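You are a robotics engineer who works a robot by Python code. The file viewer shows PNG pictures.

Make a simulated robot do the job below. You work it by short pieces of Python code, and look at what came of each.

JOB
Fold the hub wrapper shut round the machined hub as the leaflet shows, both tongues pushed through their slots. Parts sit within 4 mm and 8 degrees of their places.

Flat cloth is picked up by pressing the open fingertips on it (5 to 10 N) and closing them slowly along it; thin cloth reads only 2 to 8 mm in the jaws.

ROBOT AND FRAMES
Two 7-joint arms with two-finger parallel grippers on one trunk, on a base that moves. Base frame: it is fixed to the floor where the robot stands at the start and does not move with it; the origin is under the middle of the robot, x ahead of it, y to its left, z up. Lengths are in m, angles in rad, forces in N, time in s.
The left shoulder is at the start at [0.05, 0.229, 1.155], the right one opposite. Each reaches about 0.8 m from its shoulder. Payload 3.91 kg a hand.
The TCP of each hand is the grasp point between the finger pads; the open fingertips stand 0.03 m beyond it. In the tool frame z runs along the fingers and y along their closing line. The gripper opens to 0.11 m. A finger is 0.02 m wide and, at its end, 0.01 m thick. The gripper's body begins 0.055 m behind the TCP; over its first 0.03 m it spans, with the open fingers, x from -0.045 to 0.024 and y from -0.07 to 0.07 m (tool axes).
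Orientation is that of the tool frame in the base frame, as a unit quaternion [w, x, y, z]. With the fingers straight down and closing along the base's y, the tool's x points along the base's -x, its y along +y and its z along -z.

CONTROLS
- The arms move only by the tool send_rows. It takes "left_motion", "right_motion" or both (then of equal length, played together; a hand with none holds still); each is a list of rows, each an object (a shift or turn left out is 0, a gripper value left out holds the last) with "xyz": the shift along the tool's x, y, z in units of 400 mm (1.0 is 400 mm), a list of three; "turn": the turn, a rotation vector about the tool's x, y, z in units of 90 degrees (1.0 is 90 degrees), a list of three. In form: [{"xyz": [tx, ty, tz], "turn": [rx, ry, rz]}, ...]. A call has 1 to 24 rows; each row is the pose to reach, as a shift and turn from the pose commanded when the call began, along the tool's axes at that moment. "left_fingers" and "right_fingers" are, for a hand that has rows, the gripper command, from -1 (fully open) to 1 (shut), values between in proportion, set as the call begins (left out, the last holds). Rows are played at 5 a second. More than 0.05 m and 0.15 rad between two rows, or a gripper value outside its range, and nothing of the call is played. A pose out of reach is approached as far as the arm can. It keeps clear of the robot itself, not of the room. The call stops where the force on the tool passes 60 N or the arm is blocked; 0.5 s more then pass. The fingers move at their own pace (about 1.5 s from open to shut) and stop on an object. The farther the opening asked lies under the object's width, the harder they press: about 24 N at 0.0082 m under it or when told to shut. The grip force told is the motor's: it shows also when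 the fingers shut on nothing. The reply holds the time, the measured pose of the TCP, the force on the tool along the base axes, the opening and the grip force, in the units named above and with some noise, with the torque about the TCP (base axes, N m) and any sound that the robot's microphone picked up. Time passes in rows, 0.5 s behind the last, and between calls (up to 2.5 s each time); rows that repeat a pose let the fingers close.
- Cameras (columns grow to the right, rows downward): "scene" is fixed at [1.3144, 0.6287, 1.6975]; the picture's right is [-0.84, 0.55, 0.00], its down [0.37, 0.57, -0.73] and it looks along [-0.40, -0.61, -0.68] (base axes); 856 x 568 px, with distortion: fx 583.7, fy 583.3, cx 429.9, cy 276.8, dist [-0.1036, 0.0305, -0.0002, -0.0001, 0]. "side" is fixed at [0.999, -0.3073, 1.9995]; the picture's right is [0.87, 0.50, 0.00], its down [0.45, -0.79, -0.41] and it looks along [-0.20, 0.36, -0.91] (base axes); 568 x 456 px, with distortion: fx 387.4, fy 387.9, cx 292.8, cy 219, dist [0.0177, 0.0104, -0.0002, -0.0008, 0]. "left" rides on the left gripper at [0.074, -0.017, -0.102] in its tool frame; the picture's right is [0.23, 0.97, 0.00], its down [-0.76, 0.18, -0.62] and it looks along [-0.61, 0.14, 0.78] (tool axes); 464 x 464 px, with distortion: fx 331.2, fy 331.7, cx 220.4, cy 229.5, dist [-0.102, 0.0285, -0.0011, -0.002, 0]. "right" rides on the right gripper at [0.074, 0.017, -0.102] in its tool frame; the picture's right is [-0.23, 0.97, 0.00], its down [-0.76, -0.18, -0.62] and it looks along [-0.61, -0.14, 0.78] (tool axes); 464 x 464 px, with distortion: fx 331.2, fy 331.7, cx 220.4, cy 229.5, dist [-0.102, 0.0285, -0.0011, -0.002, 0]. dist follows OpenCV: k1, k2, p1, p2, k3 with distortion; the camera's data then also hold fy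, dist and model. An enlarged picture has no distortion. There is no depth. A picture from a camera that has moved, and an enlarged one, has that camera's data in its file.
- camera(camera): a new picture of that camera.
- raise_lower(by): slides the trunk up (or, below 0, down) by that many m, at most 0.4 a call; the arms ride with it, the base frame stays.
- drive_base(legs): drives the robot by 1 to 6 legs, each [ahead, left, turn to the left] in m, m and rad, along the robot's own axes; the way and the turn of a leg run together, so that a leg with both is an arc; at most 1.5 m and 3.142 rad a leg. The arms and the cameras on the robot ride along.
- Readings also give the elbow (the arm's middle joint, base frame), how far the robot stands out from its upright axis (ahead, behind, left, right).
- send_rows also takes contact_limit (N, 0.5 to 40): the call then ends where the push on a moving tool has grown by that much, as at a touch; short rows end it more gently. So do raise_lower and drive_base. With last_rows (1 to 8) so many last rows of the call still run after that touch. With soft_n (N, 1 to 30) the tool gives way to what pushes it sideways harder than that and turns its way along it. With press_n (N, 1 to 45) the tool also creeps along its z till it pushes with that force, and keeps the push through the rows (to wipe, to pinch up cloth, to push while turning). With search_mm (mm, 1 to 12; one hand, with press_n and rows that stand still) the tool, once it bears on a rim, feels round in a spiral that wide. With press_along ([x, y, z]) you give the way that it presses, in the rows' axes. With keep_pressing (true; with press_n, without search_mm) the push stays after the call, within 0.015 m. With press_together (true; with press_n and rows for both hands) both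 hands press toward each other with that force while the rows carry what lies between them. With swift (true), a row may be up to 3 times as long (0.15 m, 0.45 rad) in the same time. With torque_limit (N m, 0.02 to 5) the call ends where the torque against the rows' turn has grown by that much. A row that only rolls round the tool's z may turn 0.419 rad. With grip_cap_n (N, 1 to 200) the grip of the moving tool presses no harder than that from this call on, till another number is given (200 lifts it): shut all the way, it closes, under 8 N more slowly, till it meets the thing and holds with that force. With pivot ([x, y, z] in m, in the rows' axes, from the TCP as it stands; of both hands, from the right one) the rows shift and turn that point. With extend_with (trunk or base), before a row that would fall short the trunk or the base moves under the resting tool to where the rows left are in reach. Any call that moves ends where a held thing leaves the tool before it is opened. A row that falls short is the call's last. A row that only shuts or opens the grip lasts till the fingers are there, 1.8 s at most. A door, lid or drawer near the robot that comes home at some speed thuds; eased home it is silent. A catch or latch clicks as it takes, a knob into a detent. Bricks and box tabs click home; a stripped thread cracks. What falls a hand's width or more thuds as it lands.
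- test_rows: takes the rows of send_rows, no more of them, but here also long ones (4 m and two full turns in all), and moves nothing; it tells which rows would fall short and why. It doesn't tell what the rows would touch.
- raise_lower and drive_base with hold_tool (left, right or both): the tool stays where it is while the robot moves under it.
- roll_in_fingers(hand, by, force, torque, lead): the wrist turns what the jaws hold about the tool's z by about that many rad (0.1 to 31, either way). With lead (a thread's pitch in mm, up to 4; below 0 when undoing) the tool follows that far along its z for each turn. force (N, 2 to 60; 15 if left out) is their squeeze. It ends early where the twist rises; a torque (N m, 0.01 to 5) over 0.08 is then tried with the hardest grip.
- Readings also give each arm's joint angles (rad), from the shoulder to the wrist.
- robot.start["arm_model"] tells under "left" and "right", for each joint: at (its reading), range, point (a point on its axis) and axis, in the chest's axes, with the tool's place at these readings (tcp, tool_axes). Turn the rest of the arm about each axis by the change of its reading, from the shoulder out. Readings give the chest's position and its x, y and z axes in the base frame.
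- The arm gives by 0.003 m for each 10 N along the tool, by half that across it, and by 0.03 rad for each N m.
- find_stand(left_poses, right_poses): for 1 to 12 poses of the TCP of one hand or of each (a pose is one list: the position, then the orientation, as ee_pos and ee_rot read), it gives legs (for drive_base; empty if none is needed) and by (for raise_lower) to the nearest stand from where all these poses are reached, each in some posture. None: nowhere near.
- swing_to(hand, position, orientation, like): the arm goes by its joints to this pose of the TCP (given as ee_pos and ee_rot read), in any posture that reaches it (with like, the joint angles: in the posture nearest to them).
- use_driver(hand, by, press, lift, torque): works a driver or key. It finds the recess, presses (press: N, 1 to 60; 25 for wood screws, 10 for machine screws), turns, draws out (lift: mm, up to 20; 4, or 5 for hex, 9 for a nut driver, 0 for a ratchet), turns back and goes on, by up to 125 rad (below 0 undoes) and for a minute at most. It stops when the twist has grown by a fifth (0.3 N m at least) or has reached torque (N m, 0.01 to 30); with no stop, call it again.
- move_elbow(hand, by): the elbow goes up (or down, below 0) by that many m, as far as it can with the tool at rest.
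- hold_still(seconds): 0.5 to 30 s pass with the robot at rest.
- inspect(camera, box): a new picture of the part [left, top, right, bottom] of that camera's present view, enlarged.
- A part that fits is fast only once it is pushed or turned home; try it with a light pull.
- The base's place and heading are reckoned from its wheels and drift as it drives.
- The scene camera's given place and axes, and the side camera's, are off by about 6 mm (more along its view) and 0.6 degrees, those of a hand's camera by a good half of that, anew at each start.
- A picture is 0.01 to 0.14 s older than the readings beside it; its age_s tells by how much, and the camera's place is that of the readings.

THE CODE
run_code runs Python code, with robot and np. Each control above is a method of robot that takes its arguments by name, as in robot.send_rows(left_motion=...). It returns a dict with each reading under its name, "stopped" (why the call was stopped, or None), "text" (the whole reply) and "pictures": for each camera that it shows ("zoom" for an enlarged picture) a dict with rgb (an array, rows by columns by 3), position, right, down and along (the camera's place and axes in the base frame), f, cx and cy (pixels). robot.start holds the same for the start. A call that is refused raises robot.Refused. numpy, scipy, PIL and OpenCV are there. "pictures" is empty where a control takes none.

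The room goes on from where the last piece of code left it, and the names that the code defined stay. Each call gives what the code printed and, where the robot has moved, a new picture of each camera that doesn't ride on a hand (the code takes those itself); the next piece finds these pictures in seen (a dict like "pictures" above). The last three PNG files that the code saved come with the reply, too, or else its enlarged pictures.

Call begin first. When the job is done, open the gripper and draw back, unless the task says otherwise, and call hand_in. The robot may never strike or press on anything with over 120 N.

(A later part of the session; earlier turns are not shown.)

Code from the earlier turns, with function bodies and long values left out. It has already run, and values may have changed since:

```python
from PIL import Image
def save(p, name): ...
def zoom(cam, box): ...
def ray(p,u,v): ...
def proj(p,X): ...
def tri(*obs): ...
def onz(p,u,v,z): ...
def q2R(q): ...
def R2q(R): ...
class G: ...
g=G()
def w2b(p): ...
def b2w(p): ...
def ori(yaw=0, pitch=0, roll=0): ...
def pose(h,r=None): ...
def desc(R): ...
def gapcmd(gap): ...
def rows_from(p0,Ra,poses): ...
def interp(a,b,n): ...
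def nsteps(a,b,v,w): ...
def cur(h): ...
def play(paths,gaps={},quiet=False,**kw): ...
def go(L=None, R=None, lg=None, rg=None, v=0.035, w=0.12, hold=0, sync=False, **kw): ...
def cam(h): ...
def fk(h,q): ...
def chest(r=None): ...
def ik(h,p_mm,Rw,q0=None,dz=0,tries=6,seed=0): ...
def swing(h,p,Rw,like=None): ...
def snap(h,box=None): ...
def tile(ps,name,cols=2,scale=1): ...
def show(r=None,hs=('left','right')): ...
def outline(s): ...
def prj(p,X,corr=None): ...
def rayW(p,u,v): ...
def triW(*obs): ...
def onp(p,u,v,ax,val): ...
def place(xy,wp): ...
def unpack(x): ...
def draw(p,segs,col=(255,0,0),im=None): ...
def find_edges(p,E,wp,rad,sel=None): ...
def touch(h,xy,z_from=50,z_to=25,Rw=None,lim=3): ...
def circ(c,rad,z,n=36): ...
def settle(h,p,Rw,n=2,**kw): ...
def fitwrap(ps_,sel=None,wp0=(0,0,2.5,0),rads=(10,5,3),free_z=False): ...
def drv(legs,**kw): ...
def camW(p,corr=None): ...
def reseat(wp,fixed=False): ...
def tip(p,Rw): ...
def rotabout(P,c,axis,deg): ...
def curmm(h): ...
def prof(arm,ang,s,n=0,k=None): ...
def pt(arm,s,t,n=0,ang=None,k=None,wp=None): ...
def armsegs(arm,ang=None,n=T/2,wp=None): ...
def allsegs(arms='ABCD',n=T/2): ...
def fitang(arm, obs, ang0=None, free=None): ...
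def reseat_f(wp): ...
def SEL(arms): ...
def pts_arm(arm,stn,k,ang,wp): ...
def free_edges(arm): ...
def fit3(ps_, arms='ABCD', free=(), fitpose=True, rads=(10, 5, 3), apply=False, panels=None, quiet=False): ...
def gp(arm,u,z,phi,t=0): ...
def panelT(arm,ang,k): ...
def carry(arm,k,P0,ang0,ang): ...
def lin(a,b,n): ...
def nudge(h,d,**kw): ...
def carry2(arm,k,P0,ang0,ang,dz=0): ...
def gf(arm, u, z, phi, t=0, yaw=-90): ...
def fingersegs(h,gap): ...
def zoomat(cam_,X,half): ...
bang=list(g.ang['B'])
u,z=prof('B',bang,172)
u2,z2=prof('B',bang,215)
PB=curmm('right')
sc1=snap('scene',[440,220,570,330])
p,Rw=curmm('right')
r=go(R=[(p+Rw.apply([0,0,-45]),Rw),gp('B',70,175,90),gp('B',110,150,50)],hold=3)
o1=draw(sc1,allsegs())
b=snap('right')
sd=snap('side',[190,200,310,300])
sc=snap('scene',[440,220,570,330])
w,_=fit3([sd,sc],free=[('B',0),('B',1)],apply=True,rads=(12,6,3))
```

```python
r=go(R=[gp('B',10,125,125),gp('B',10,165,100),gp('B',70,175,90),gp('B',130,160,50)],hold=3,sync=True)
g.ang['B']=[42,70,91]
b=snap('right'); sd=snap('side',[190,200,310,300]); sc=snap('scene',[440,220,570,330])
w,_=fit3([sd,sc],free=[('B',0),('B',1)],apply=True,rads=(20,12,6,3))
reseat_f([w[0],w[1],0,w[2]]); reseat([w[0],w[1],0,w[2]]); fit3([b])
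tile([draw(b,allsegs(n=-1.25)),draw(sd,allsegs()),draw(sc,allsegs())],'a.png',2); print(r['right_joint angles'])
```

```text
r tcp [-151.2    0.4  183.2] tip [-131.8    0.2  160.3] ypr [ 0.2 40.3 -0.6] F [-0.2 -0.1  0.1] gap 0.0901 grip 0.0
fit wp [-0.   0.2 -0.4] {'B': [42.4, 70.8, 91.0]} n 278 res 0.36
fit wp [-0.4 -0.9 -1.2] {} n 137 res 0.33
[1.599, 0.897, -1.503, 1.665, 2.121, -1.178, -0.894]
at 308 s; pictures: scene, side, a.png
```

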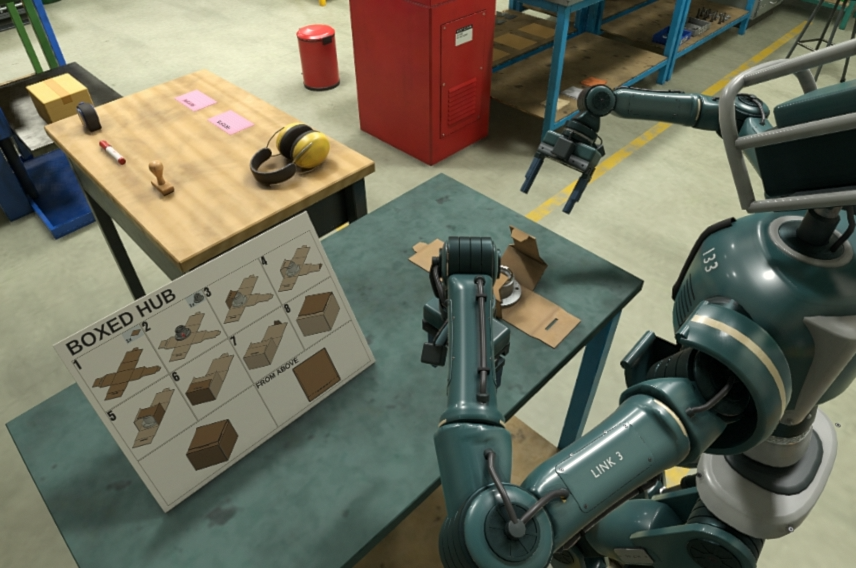

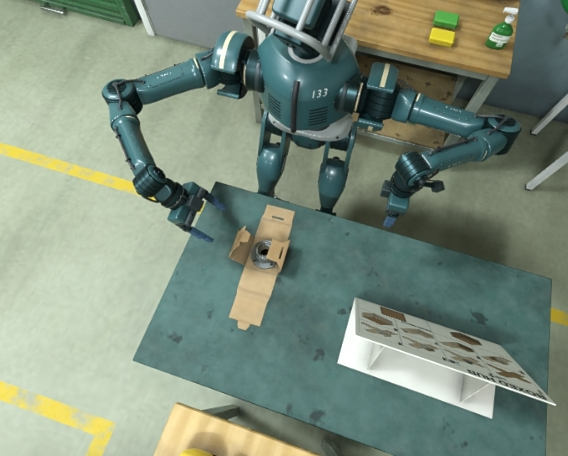

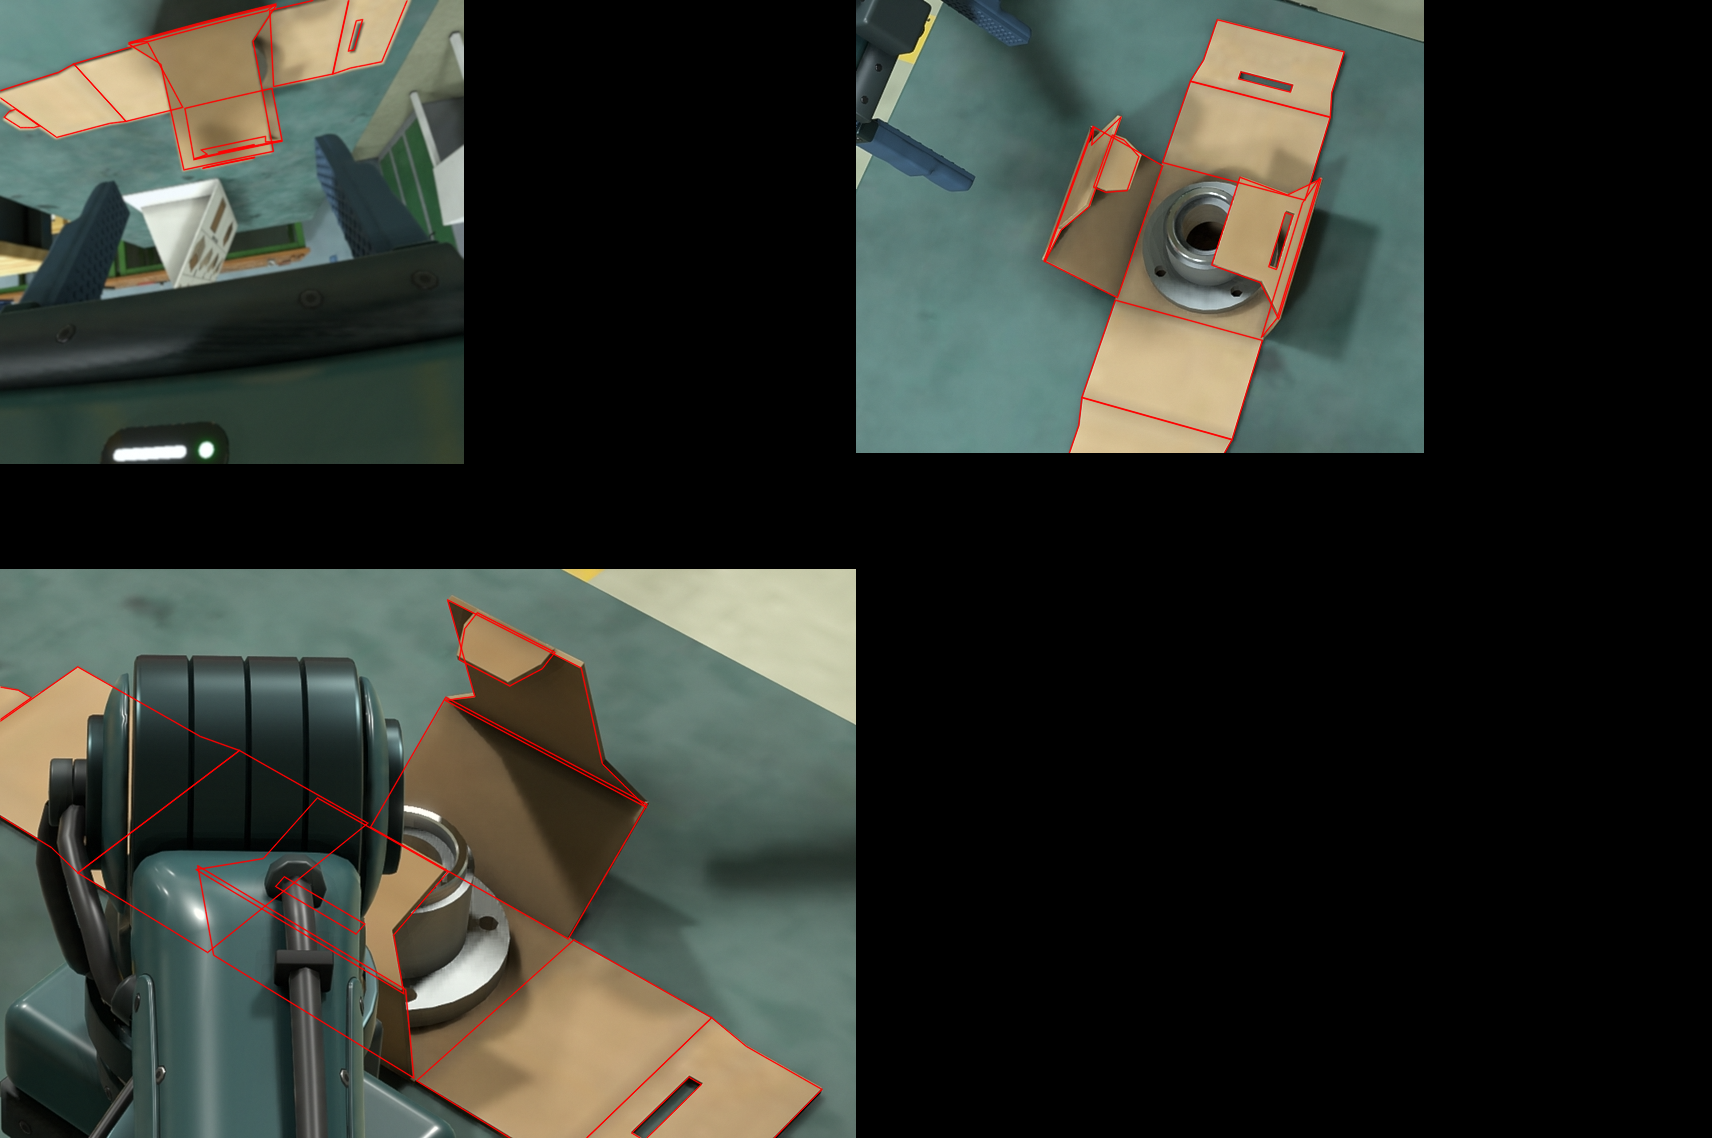

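```python
bang=list(g.ang['B'])
u,z=prof('B',bang,148,6); print(u,z)
q=g.last['right_joint angles']; P0=gp('B',u,z,21)
for an in [bang]+lin(bang,[100,80,91],3):
    Pq=carry('B',1,P0,bang,an); q,ep,er,m=ik('right',*Pq,q0=q); print(np.round(an),np.round(Pq[0]),np.round(q,2),round(ep,1),round(m,2))
r=go(R=[gp('B',u+60,z+40,30),gp('B',u+30,z+12,21)],rg=0.082,hold=3)
r=go(R=P0,v=0.006,hold=4)
b=snap('right',[60,0,400,300]); w,_=fit3([b],'B',rads=(10,5,3)); print(r['right_joint angles'])
tile([draw(b,allsegs('B',n=-1.25))],'a.png',1,2)
```

```text
78.35049903343604 72.22708971037946
[42. 71. 91.] [-106.    0.   83.] [ 0.63  0.59 -0.56  1.54  1.88 -1.26 -1.16] 0.0 0.75
[62. 74. 91.] [-74.   0.  96.] [ 1.04  0.67 -1.03  1.64  1.74 -1.18 -0.82] 0.0 0.83
[81. 77. 91.] [-40.   0.  97.] [ 1.41  0.51 -1.42  1.59  1.64 -1.27 -0.54] 0.0 0.73
[100.  80.  91.] [-8.  0. 86.] [ 1.61  0.22 -1.68  1.41  1.64 -1.44 -0.4 ] 0.0 0.56
r tcp [-136.3    0.7   94.5] tip [-108.2    0.7   83.9] ypr [-0.1 69.3  0.1] F [-0.1 -0.3 -0.3] gap 0.0827 grip 0.1
r tcp [-107.1    0.    84.1] tip [-79.1  -0.   73.4] ypr [-0.2 69.2  0.1] F [ 0.1 -0.1  0.2] gap 0.0827 grip 0.0
fit wp [ 1.2 -2.2  1.3] {} n 33 res 0.32
[1.089, 0.846, -1.339, 1.539, 2.482, -0.897, -1.463]
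at 312 s; pictures: scene, side, a.png
```

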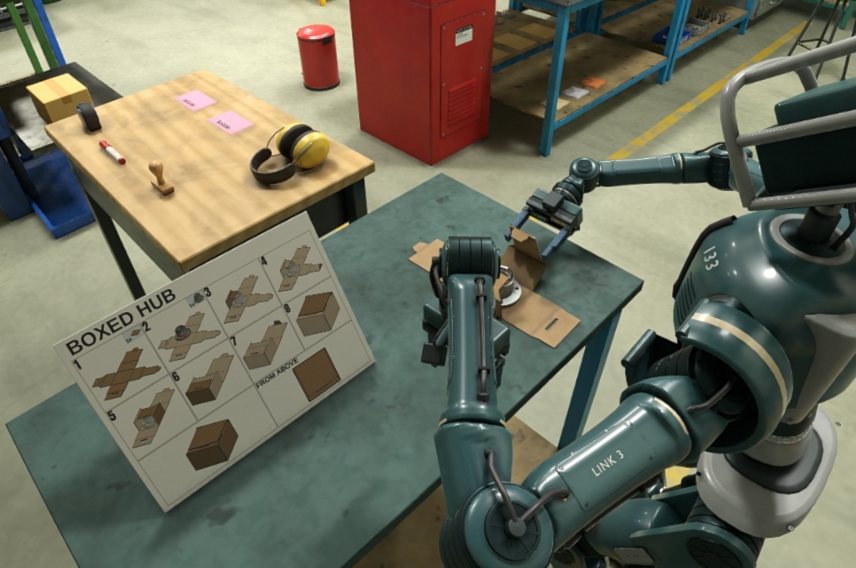

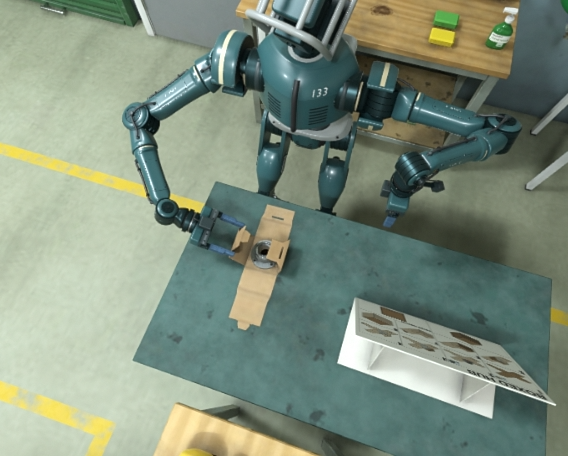

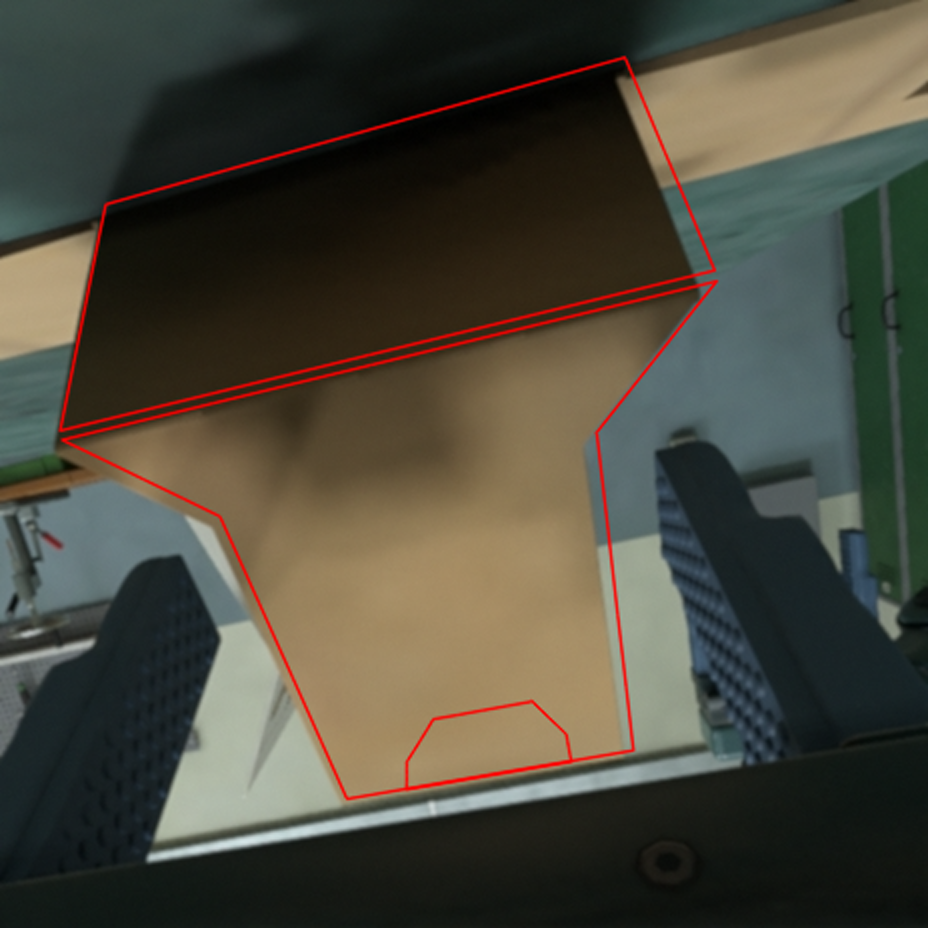

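```python
r=nudge('right',[0,-2,0],hold=3)
r=go(R=(None,None),rg=0.0,grip_cap_n=15,hold=8)
PB=curmm('right'); PB=(pose('right')[0]*1000*np.array([1,0,1])+PB[0]*np.array([0,1,0]),PB[1])
r=go(R=[carry('B',1,PB,bang,an) for an in lin(bang,[75,62,91],12)],hold=2)
r=go(R=[carry('B',1,PB,bang,an) for an in lin([75,62,91],[100,57,91],10)],hold=3)
g.ang['B']=[100,57,91]
r=go(L=tip([135,70,120],ori(-140,15)),lg=0.11,hold=4)
X=np.array([50,0,66.])
v1=zoomat('left',X,70); sd=zoomat('side',X,38); sc=zoomat('scene',X,48)
w,_=fit3([sd,sc,v1],free=[('B',0),('B',1),('A',0),('A',1)],rads=(10,5,3))
tile([draw(v1,allsegs('AB',n=-1.25)),draw(sd,allsegs('AB',n=-1.25)),draw(sc,allsegs('AB',n=-1.25))],'a.png',2)
```

```text
r tcp [-107.5   -2.6   83.1] tip [-79.4  -2.5  72.4] ypr [-0.1 69.2  0.1] F [-0.3 -0.2 -0.1] gap 0.0827 grip 0.1
r tcp [-107.7   -2.6   82.9] tip [-79.6  -2.5  72.3] ypr [ 0.  69.3  0.2] F [0.6 0.9 0. ] gap 0.0611 grip 12.9
r tcp [-61.5  -2.6 100.2] tip [-40.1  -2.5  79.2] ypr [ 0.4 45.6 -0.1] F [-0.4  1.7 -1. ] gap 0.0611 grip 13.0
r tcp [-21.4  -1.2  99. ] tip [-8.5 -1.3 71.9] ypr [-0.1 25.6 -0.2] F [-1.7  0.1 -4. ] gap 0.0611 grip 13.1
l tcp [140.1  76.3 151.1] tip [134.2  71.4 122.1] ypr [-140.    14.9   -0.1] F [-0.2 -0.2 -0.2] gap 0.1098 grip 0.0
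fit wp [ 1.1 -1.2  3.3] {'B': [98.0, 58.5, 91.0], 'A': [77.1, 90.3]} n 200 res 0.55
at 324 s; pictures: scene, side, a.png
```

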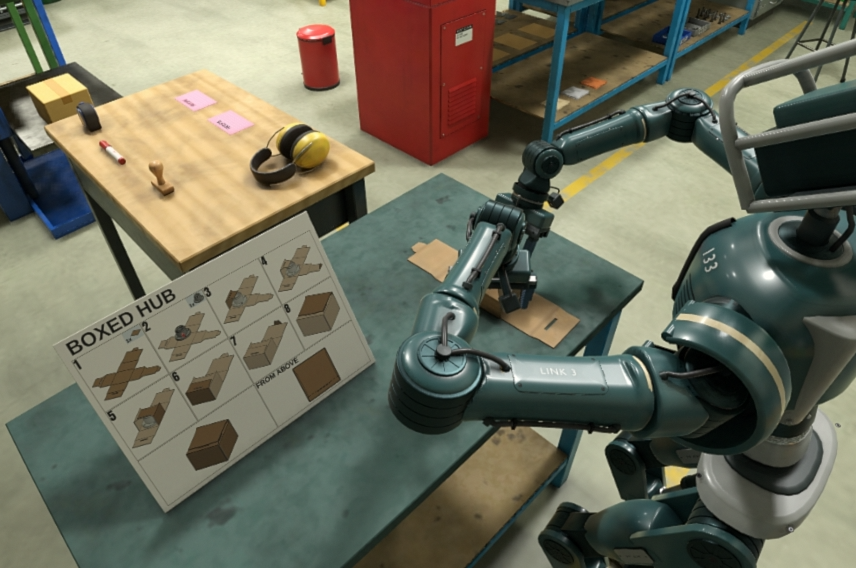

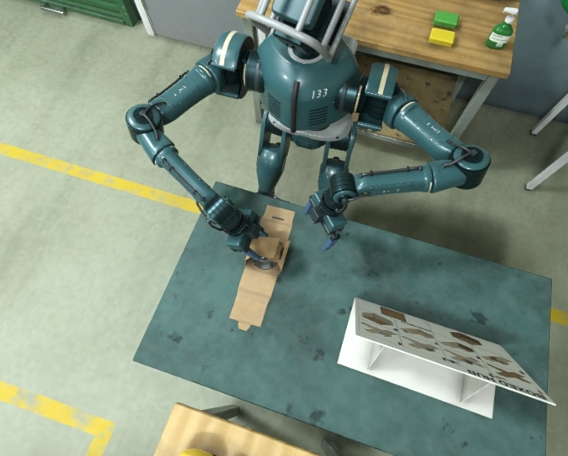

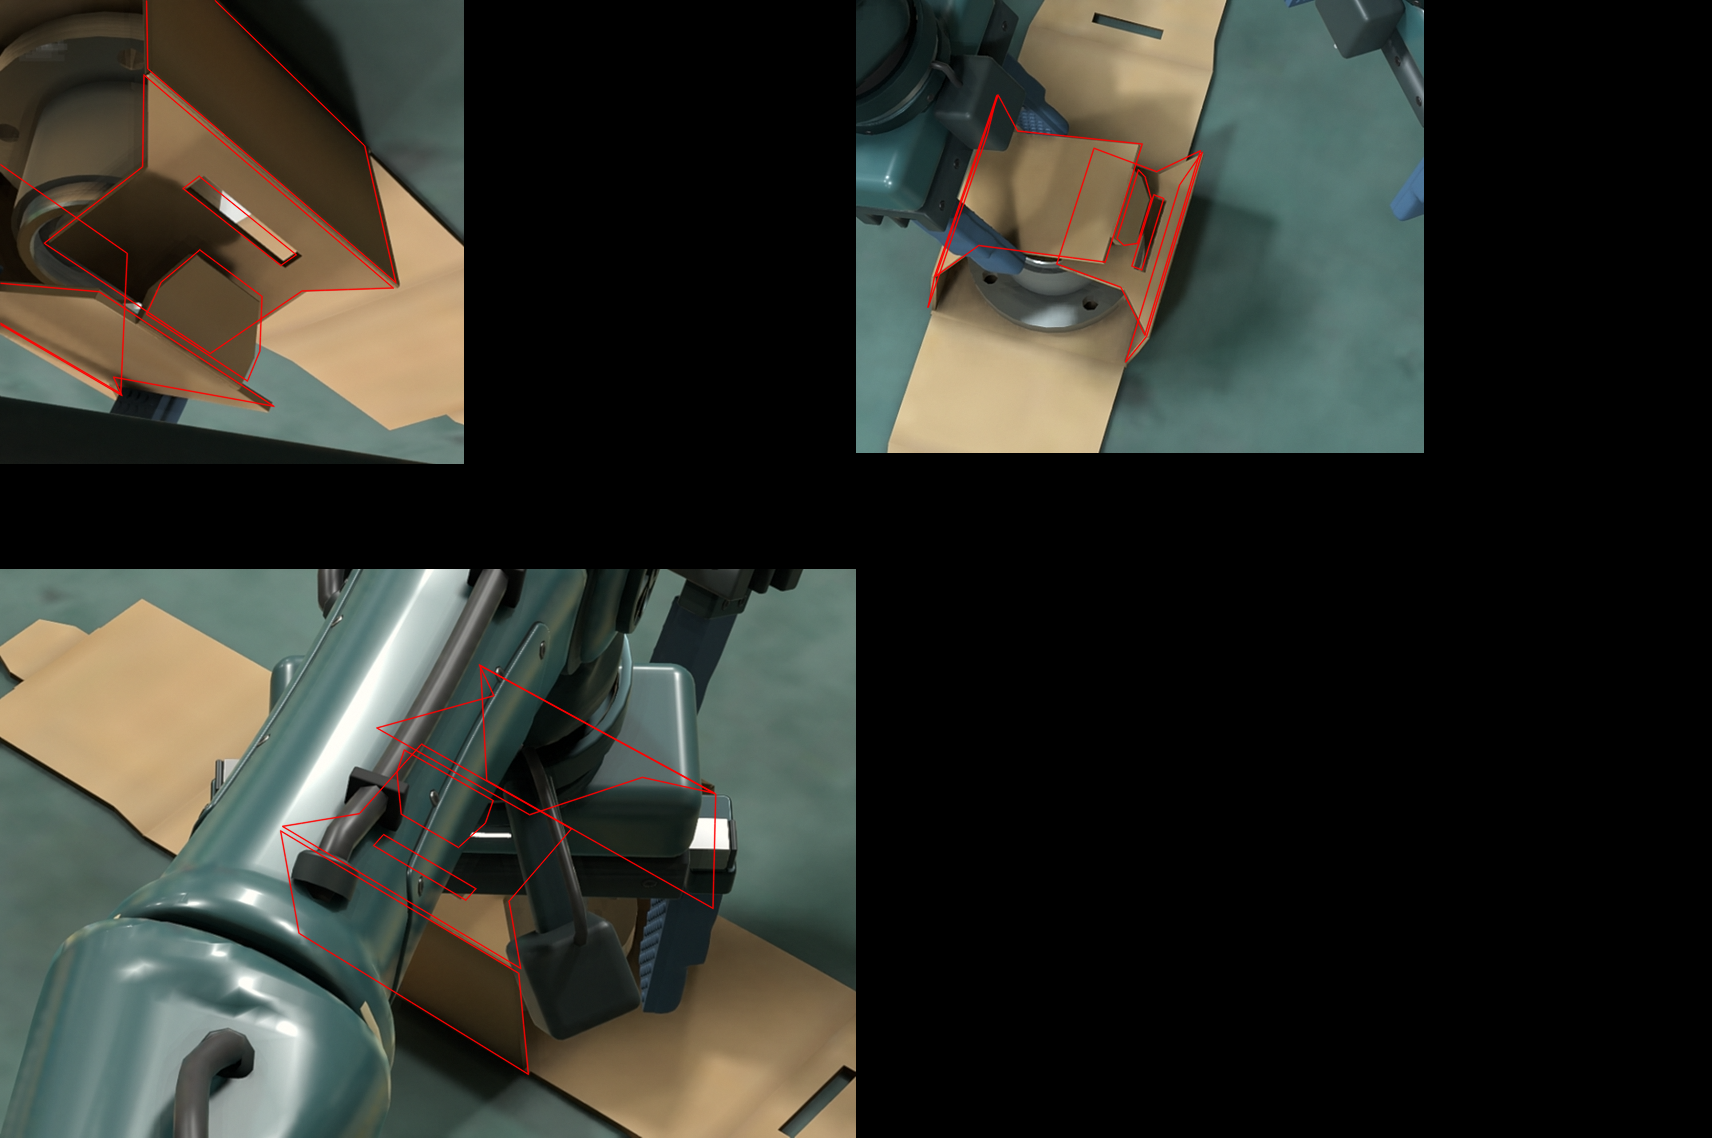

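```python
def look(X,arms='AB',half=40,cam_='left',ov=True):
    v1=zoomat(cam_,X,half); sd=zoomat('side',X,20)
    i1=draw(v1,allsegs(arms,n=-1.25)) if ov else v1['rgb']; i2=draw(sd,allsegs(arms,n=-1.25)) if ov else sd['rgb']
    tile([np.ascontiguousarray(np.asarray(i1)[::-1,::-1]),i2],'a.png',2,1.7); return v1,sd
def toB(an,d=(0,0,0),n=4,**kw):
    a0_=g.cb; d0=np.array(g.db,float); d=np.array(d,float); L=[]
    for i,a_ in enumerate(lin(a0_,an,n)):
        p,Rw=carry('B',1,PB,bang,a_); L.append((p+d0+(d-d0)*(i+1)/n,Rw))
    g.cb=list(an); g.db=d; g.ang['B']=list(an); return go(R=L,hold=3,**kw)
g.cb=[100,57,91]; g.db=[0,0,0]
r=toB([100,63,91],(0,0,-1))
print(np.round(pt('B',223.9,0),1),np.round(pt('A',123.55,0,-1.25),1))
v1,sd=look(X,ov=False)
```

```text
r tcp [-18.8  -1.1  94.8] tip [-8.9 -1.2 66.5] ypr [ 0.1 19.3 -0.2] F [-0.9 -0.6 -0.2] gap 0.0611 grip 12.9
[50.5  0.  68.6] [51.8  0.  63.4]
at 325 s; pictures: scene, side, a.png
```

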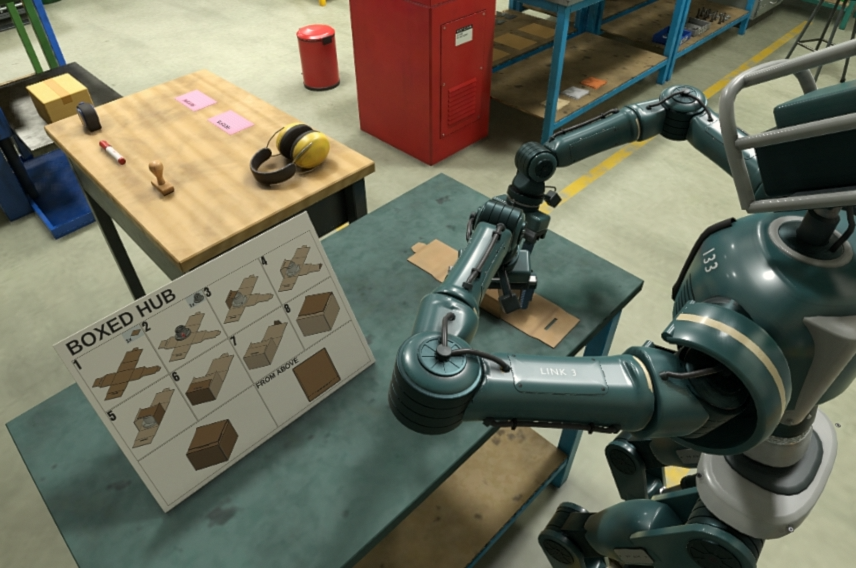

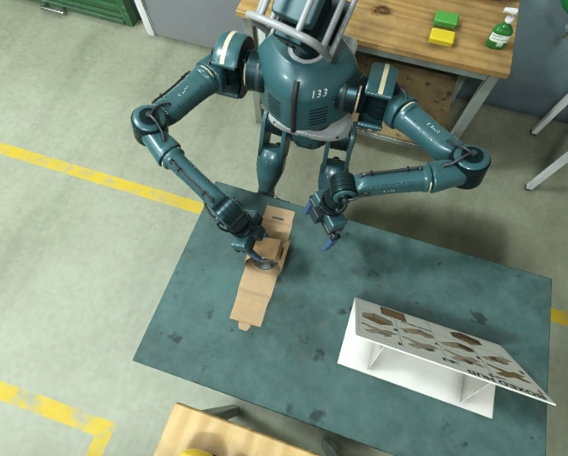

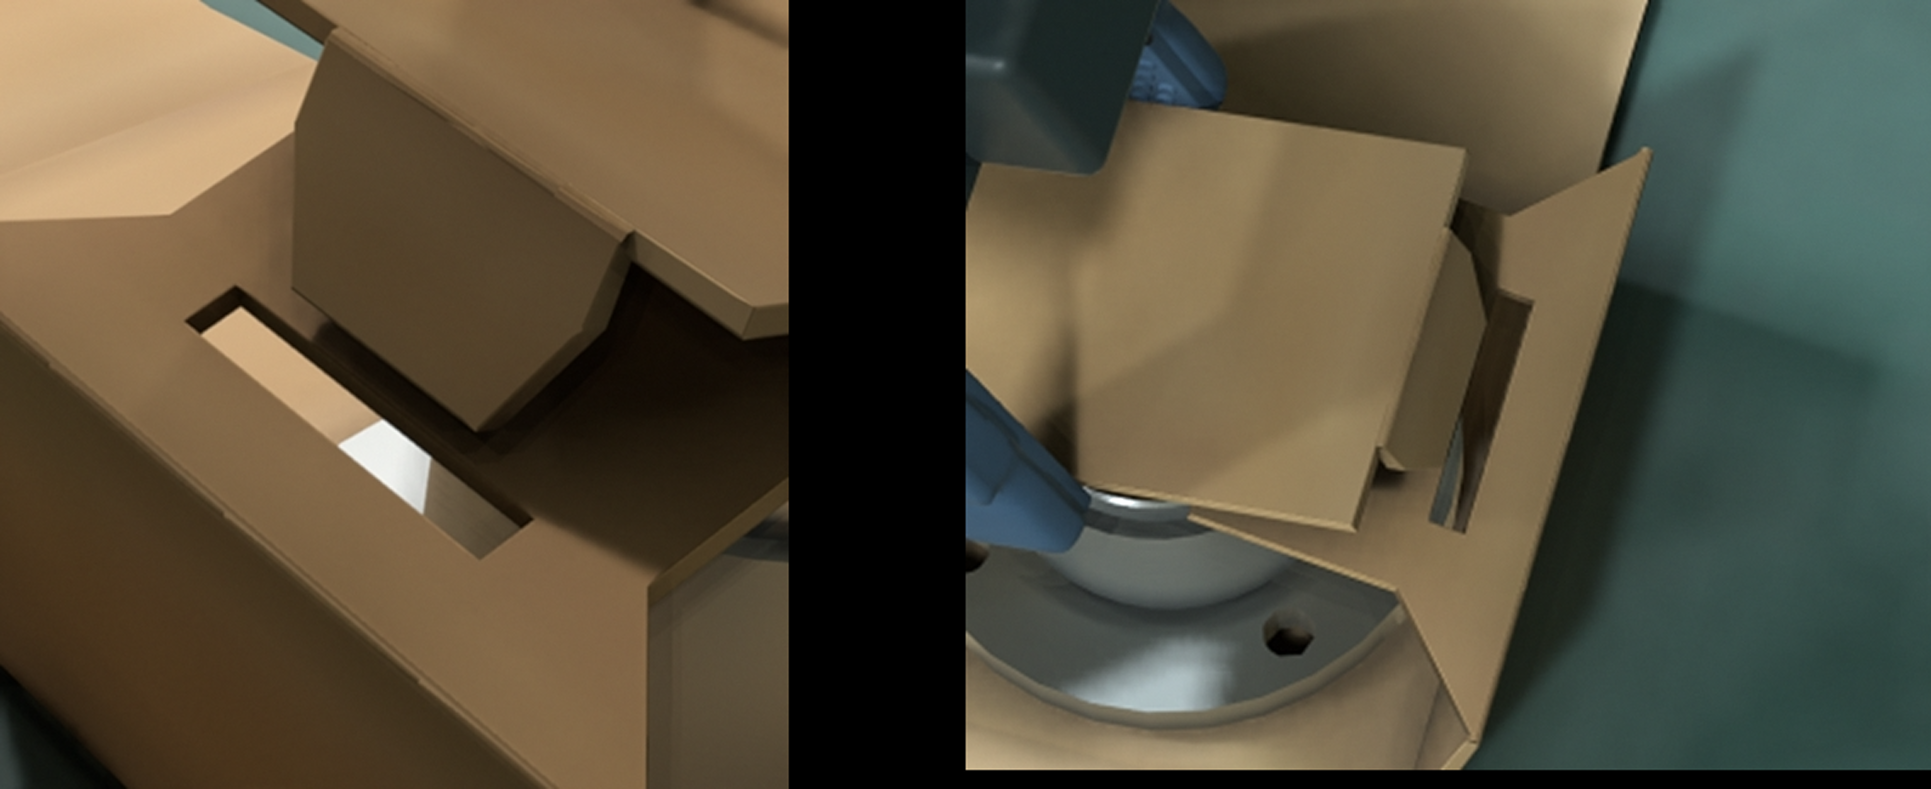

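```python
def L_(u,v): return (v1,463.5-u/1.7,463.5-v/1.7)
def S_(u,v): return (sd,u/1.7-568,v/1.7)
P={'tip-':((292,289),(1441,466)),'tip+':((477,431),(1485,323)),'so-':((185,321),(1465,534)),'so+':((480,559),(1534,301)),'si-':((236,285),(1430,522)),'si+':((532,520),(1500,291))}
Q={k:triW(L_(*a),S_(*b)) for k,(a,b) in P.items()}
for k in Q: print(k,Q[k])
tipc=(Q['tip-'][0]+Q['tip+'][0])/2; slotc=sum(Q[k][0] for k in('so-','so+','si-','si+'))/4
print('outer tip edge - slot centre',tipc-slotc)
```

```text
tip- (array([ 50.7, -12.7,  68.8]), [0.3, 0.3])
tip+ (array([50.6, 11.1, 68.7]), [0.4, 0.4])
so- (array([ 56.4, -20.2,  63. ]), [0.4, 0.4])
so+ (array([56.1, 18.6, 62.8]), [0.4, 0.4])
si- (array([ 50.9, -20.2,  64.8]), [0.5, 0.5])
si+ (array([50.6, 18.4, 64.2]), [0.6, 0.6])
outer tip edge - slot centre [-2.85  0.05  5.05]
at 325 s; pictures: none, as the robot has not moved
```

```python
r=toB([103,60,91],(0,0,-1),n=3)
r=toB([103,62.3,91],(0,0,-1),n=3)
v1,sd=look(X,ov=False)
```

```text
r tcp [-13.8  -2.4  94.9] tip [-3.9 -2.5 66.6] ypr [ 0.1 19.3 -0.2] F [-1.2 -1.6 -0.2] gap 0.0611 grip 13.5
r tcp [-12.9  -2.8  94.1] tip [-4.  -2.9 65.4] ypr [ 0.1 17.2 -0.2] F [-0.9 -1.5 -1.1] gap 0.0611 grip 12.9
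at 328 s; pictures: scene, side, a.png
```

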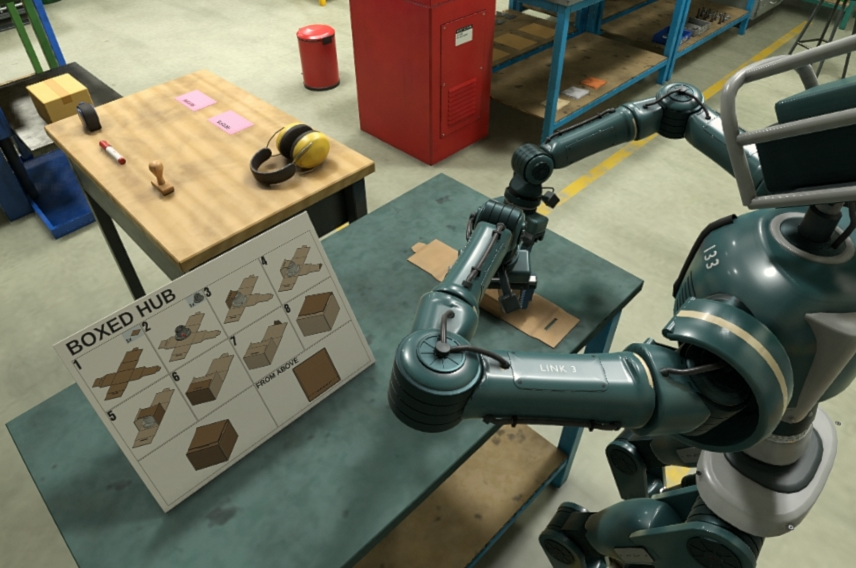

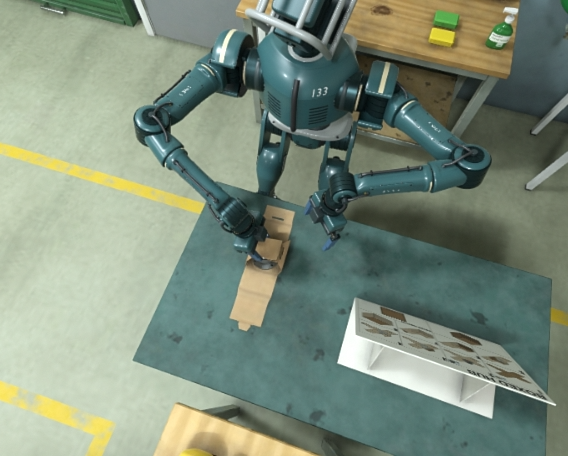

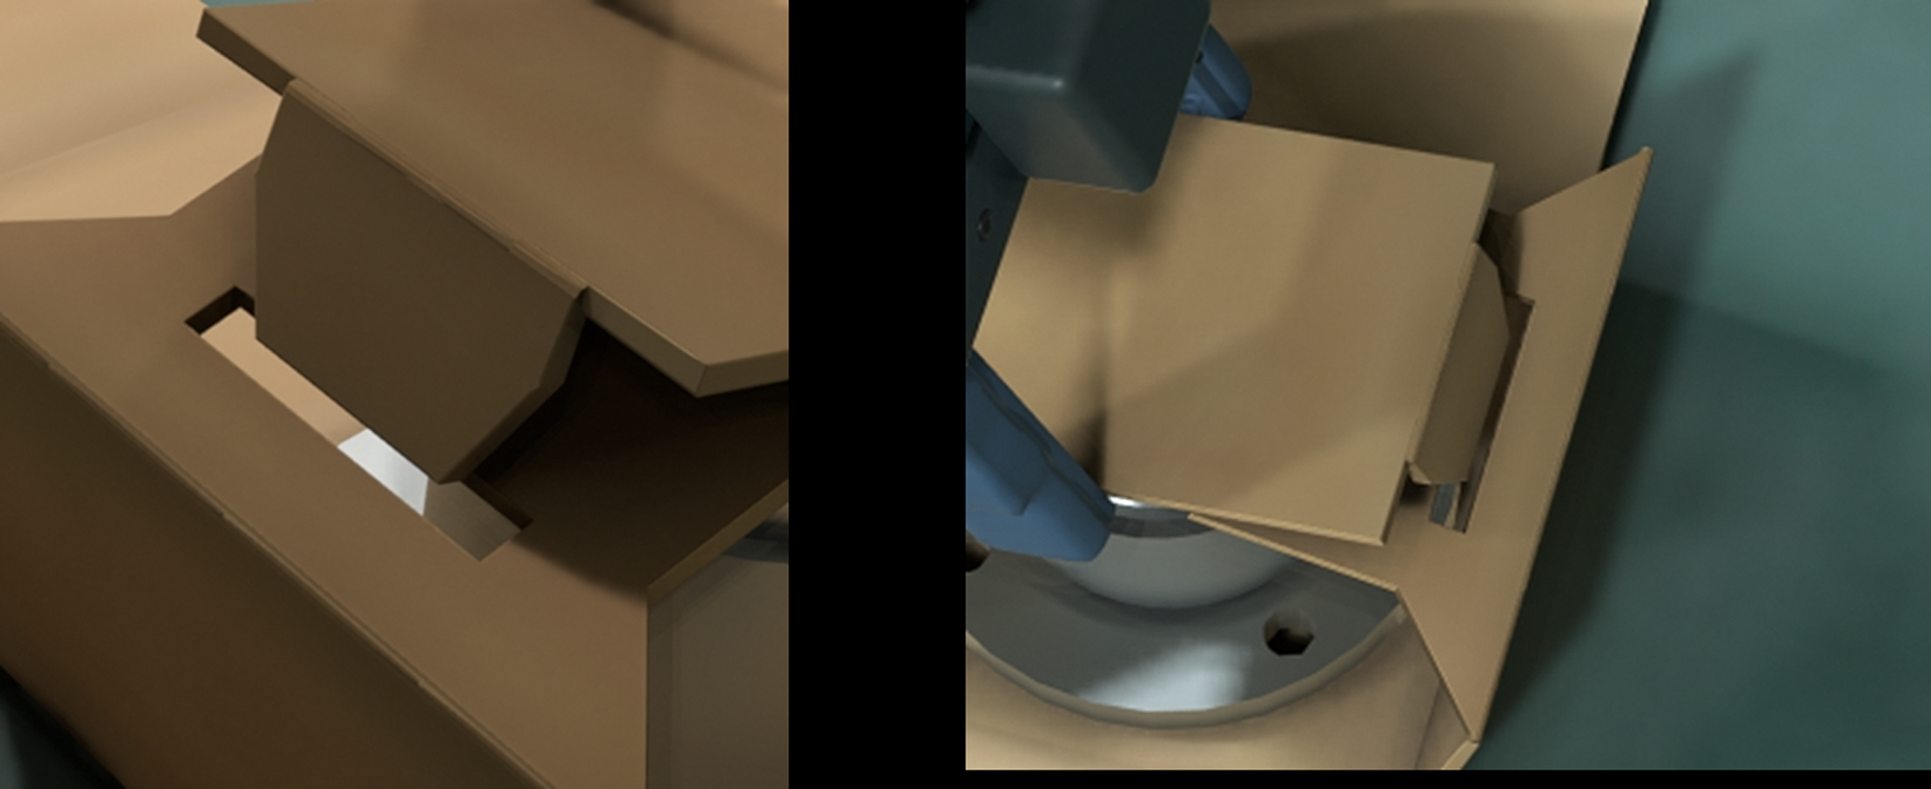

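```python
r=toB([102.7,66.5,91],(0,0,-1),n=6)
v1,sd=look(X,ov=False)
```

```text
r tcp [-10.7  -2.   92. ] tip [-3.8 -2.  62.8] ypr [ 0.  13.3 -0.1] F [-1.  -1.6 -0.9] gap 0.0611 grip 13.0
at 330 s; pictures: scene, side, a.png
```

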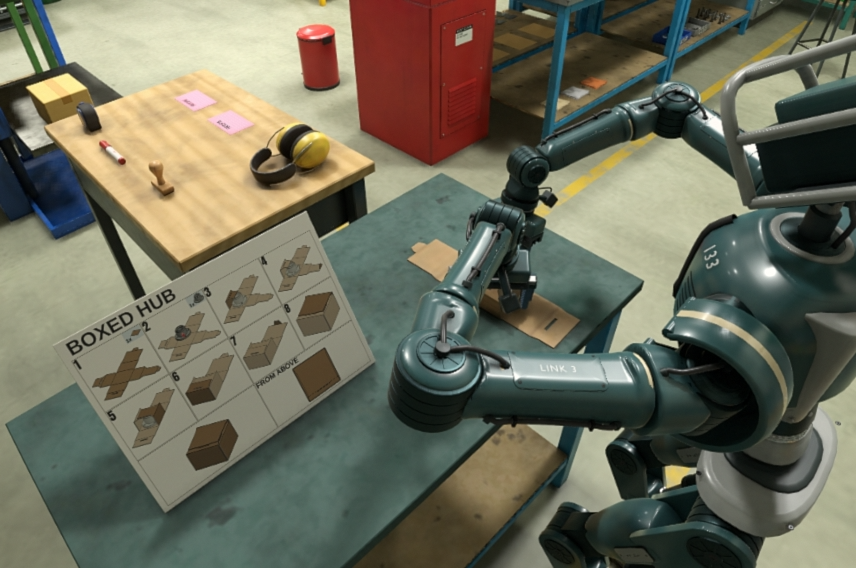

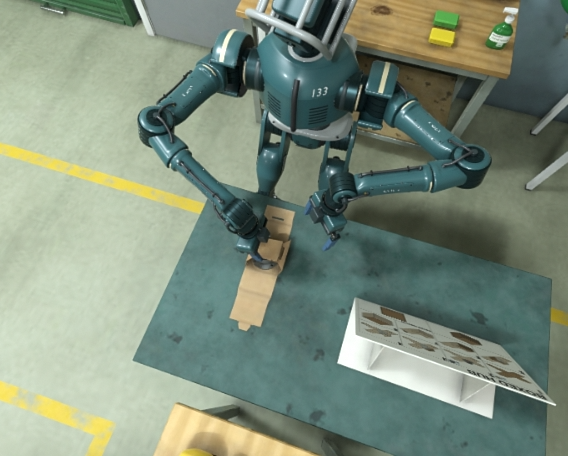

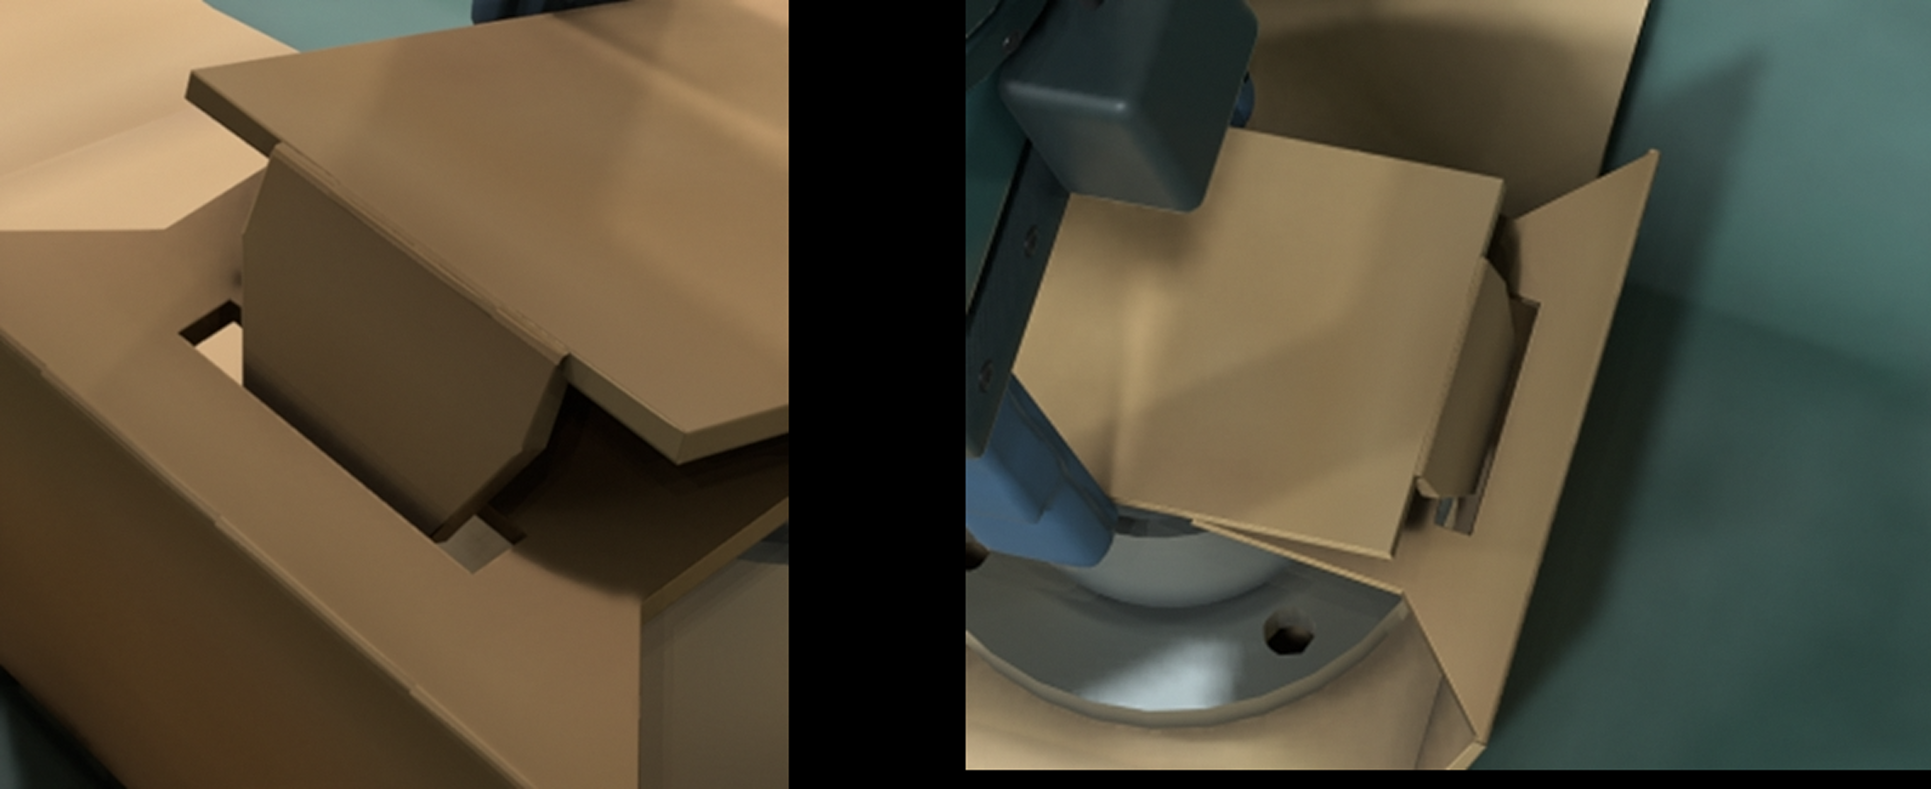

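```python
r=toB([101,73,91],(0,0,-1),n=8,contact_limit=8)
v0=zoomat('left',X,40)
if not r['stopped']: r=toB([97,81,91],(0,0,-1),n=8,contact_limit=8)
v1,sd=look(X-[4,0,4],ov=False)
Image.fromarray(np.ascontiguousarray(v0['rgb'][::-1,::-1])).save('b.png')
```

```text
r tcp [-11.2  -1.4  91.9] tip [-6.8 -1.4 62.2] ypr [ 0.1  8.4 -0. ] F [-0.7  0.6 -0.5] gap 0.0611 grip 12.9
r tcp [-13.4  -1.6  89.6] tip [-10.9  -1.6  59.7] ypr [ 0.   4.8 -0.1] F [ 1.8 -0.2  0. ] gap 0.0611 grip 13.5
  >> heard: click, click
at 335 s; pictures: scene, side, a.png, b.png
```

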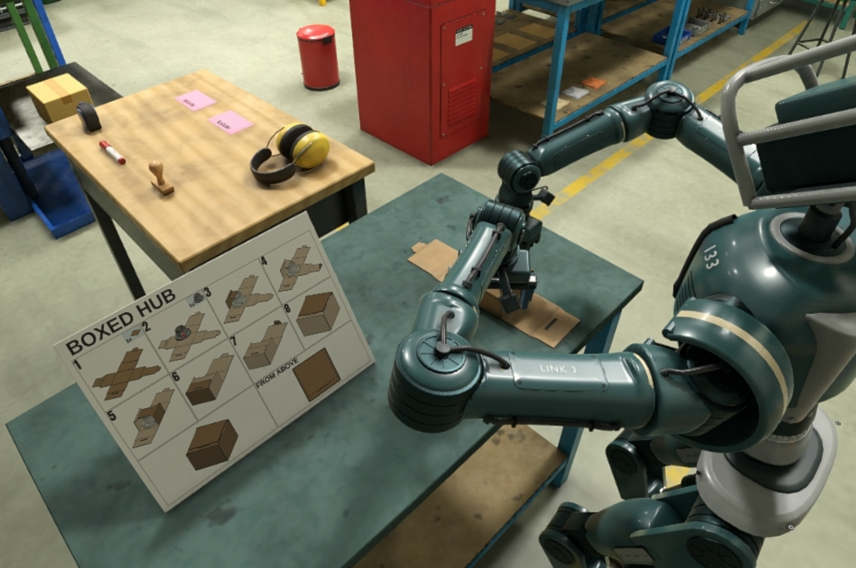

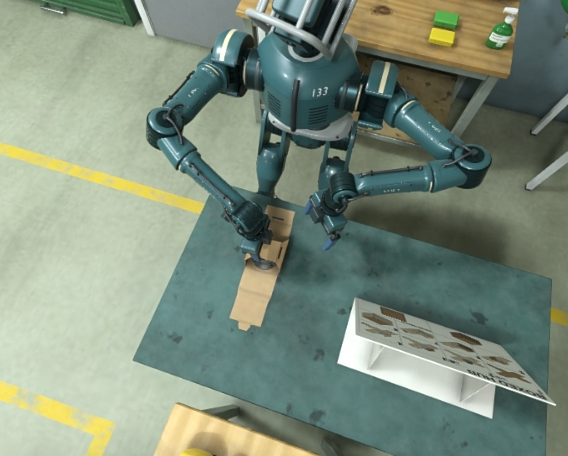

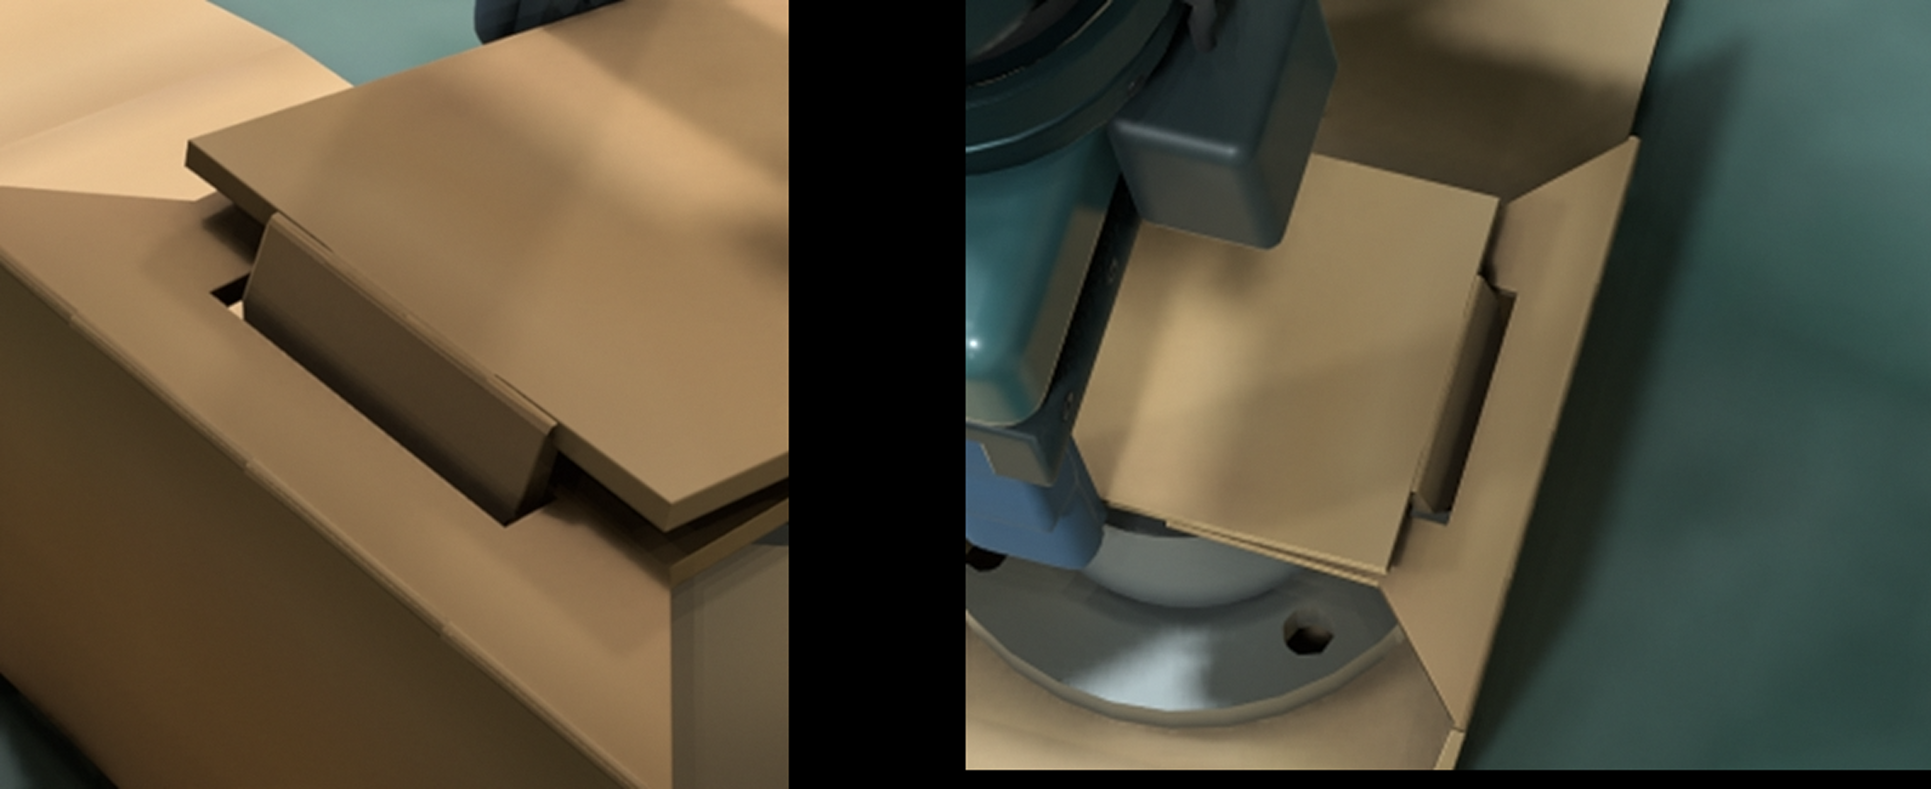

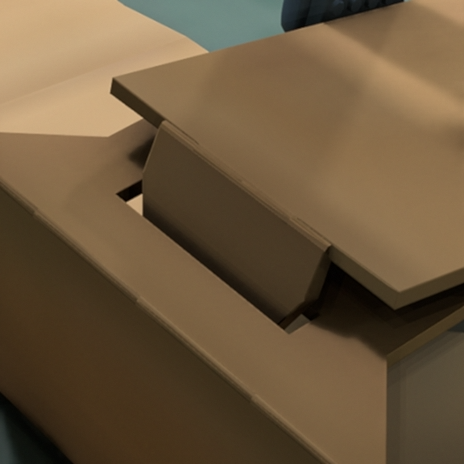

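```python
r=toB([96,85.5,91],(0,0,-1.3),n=6,contact_limit=8)
if not r['stopped']: r=toB([92,90,91],(0,0,-1.5),n=6,contact_limit=8)
v1,sd=look(X-[10,0,4],ov=False)
```

```text
r tcp [-11.5  -1.   90.1] tip [-10.8  -1.   60.1] ypr [ 0.   1.5 -0.2] F [ 3.6 -1.9  3.8] gap 0.0611 grip 13.1
r tcp [-15.1  -1.8  89.4] tip [-14.6  -1.9  59.4] ypr [ 0.   1.  -0.2] F [ 3.8 -0.6  3.8] gap 0.0611 grip 13.0
at 339 s; pictures: scene, side, a.png
```

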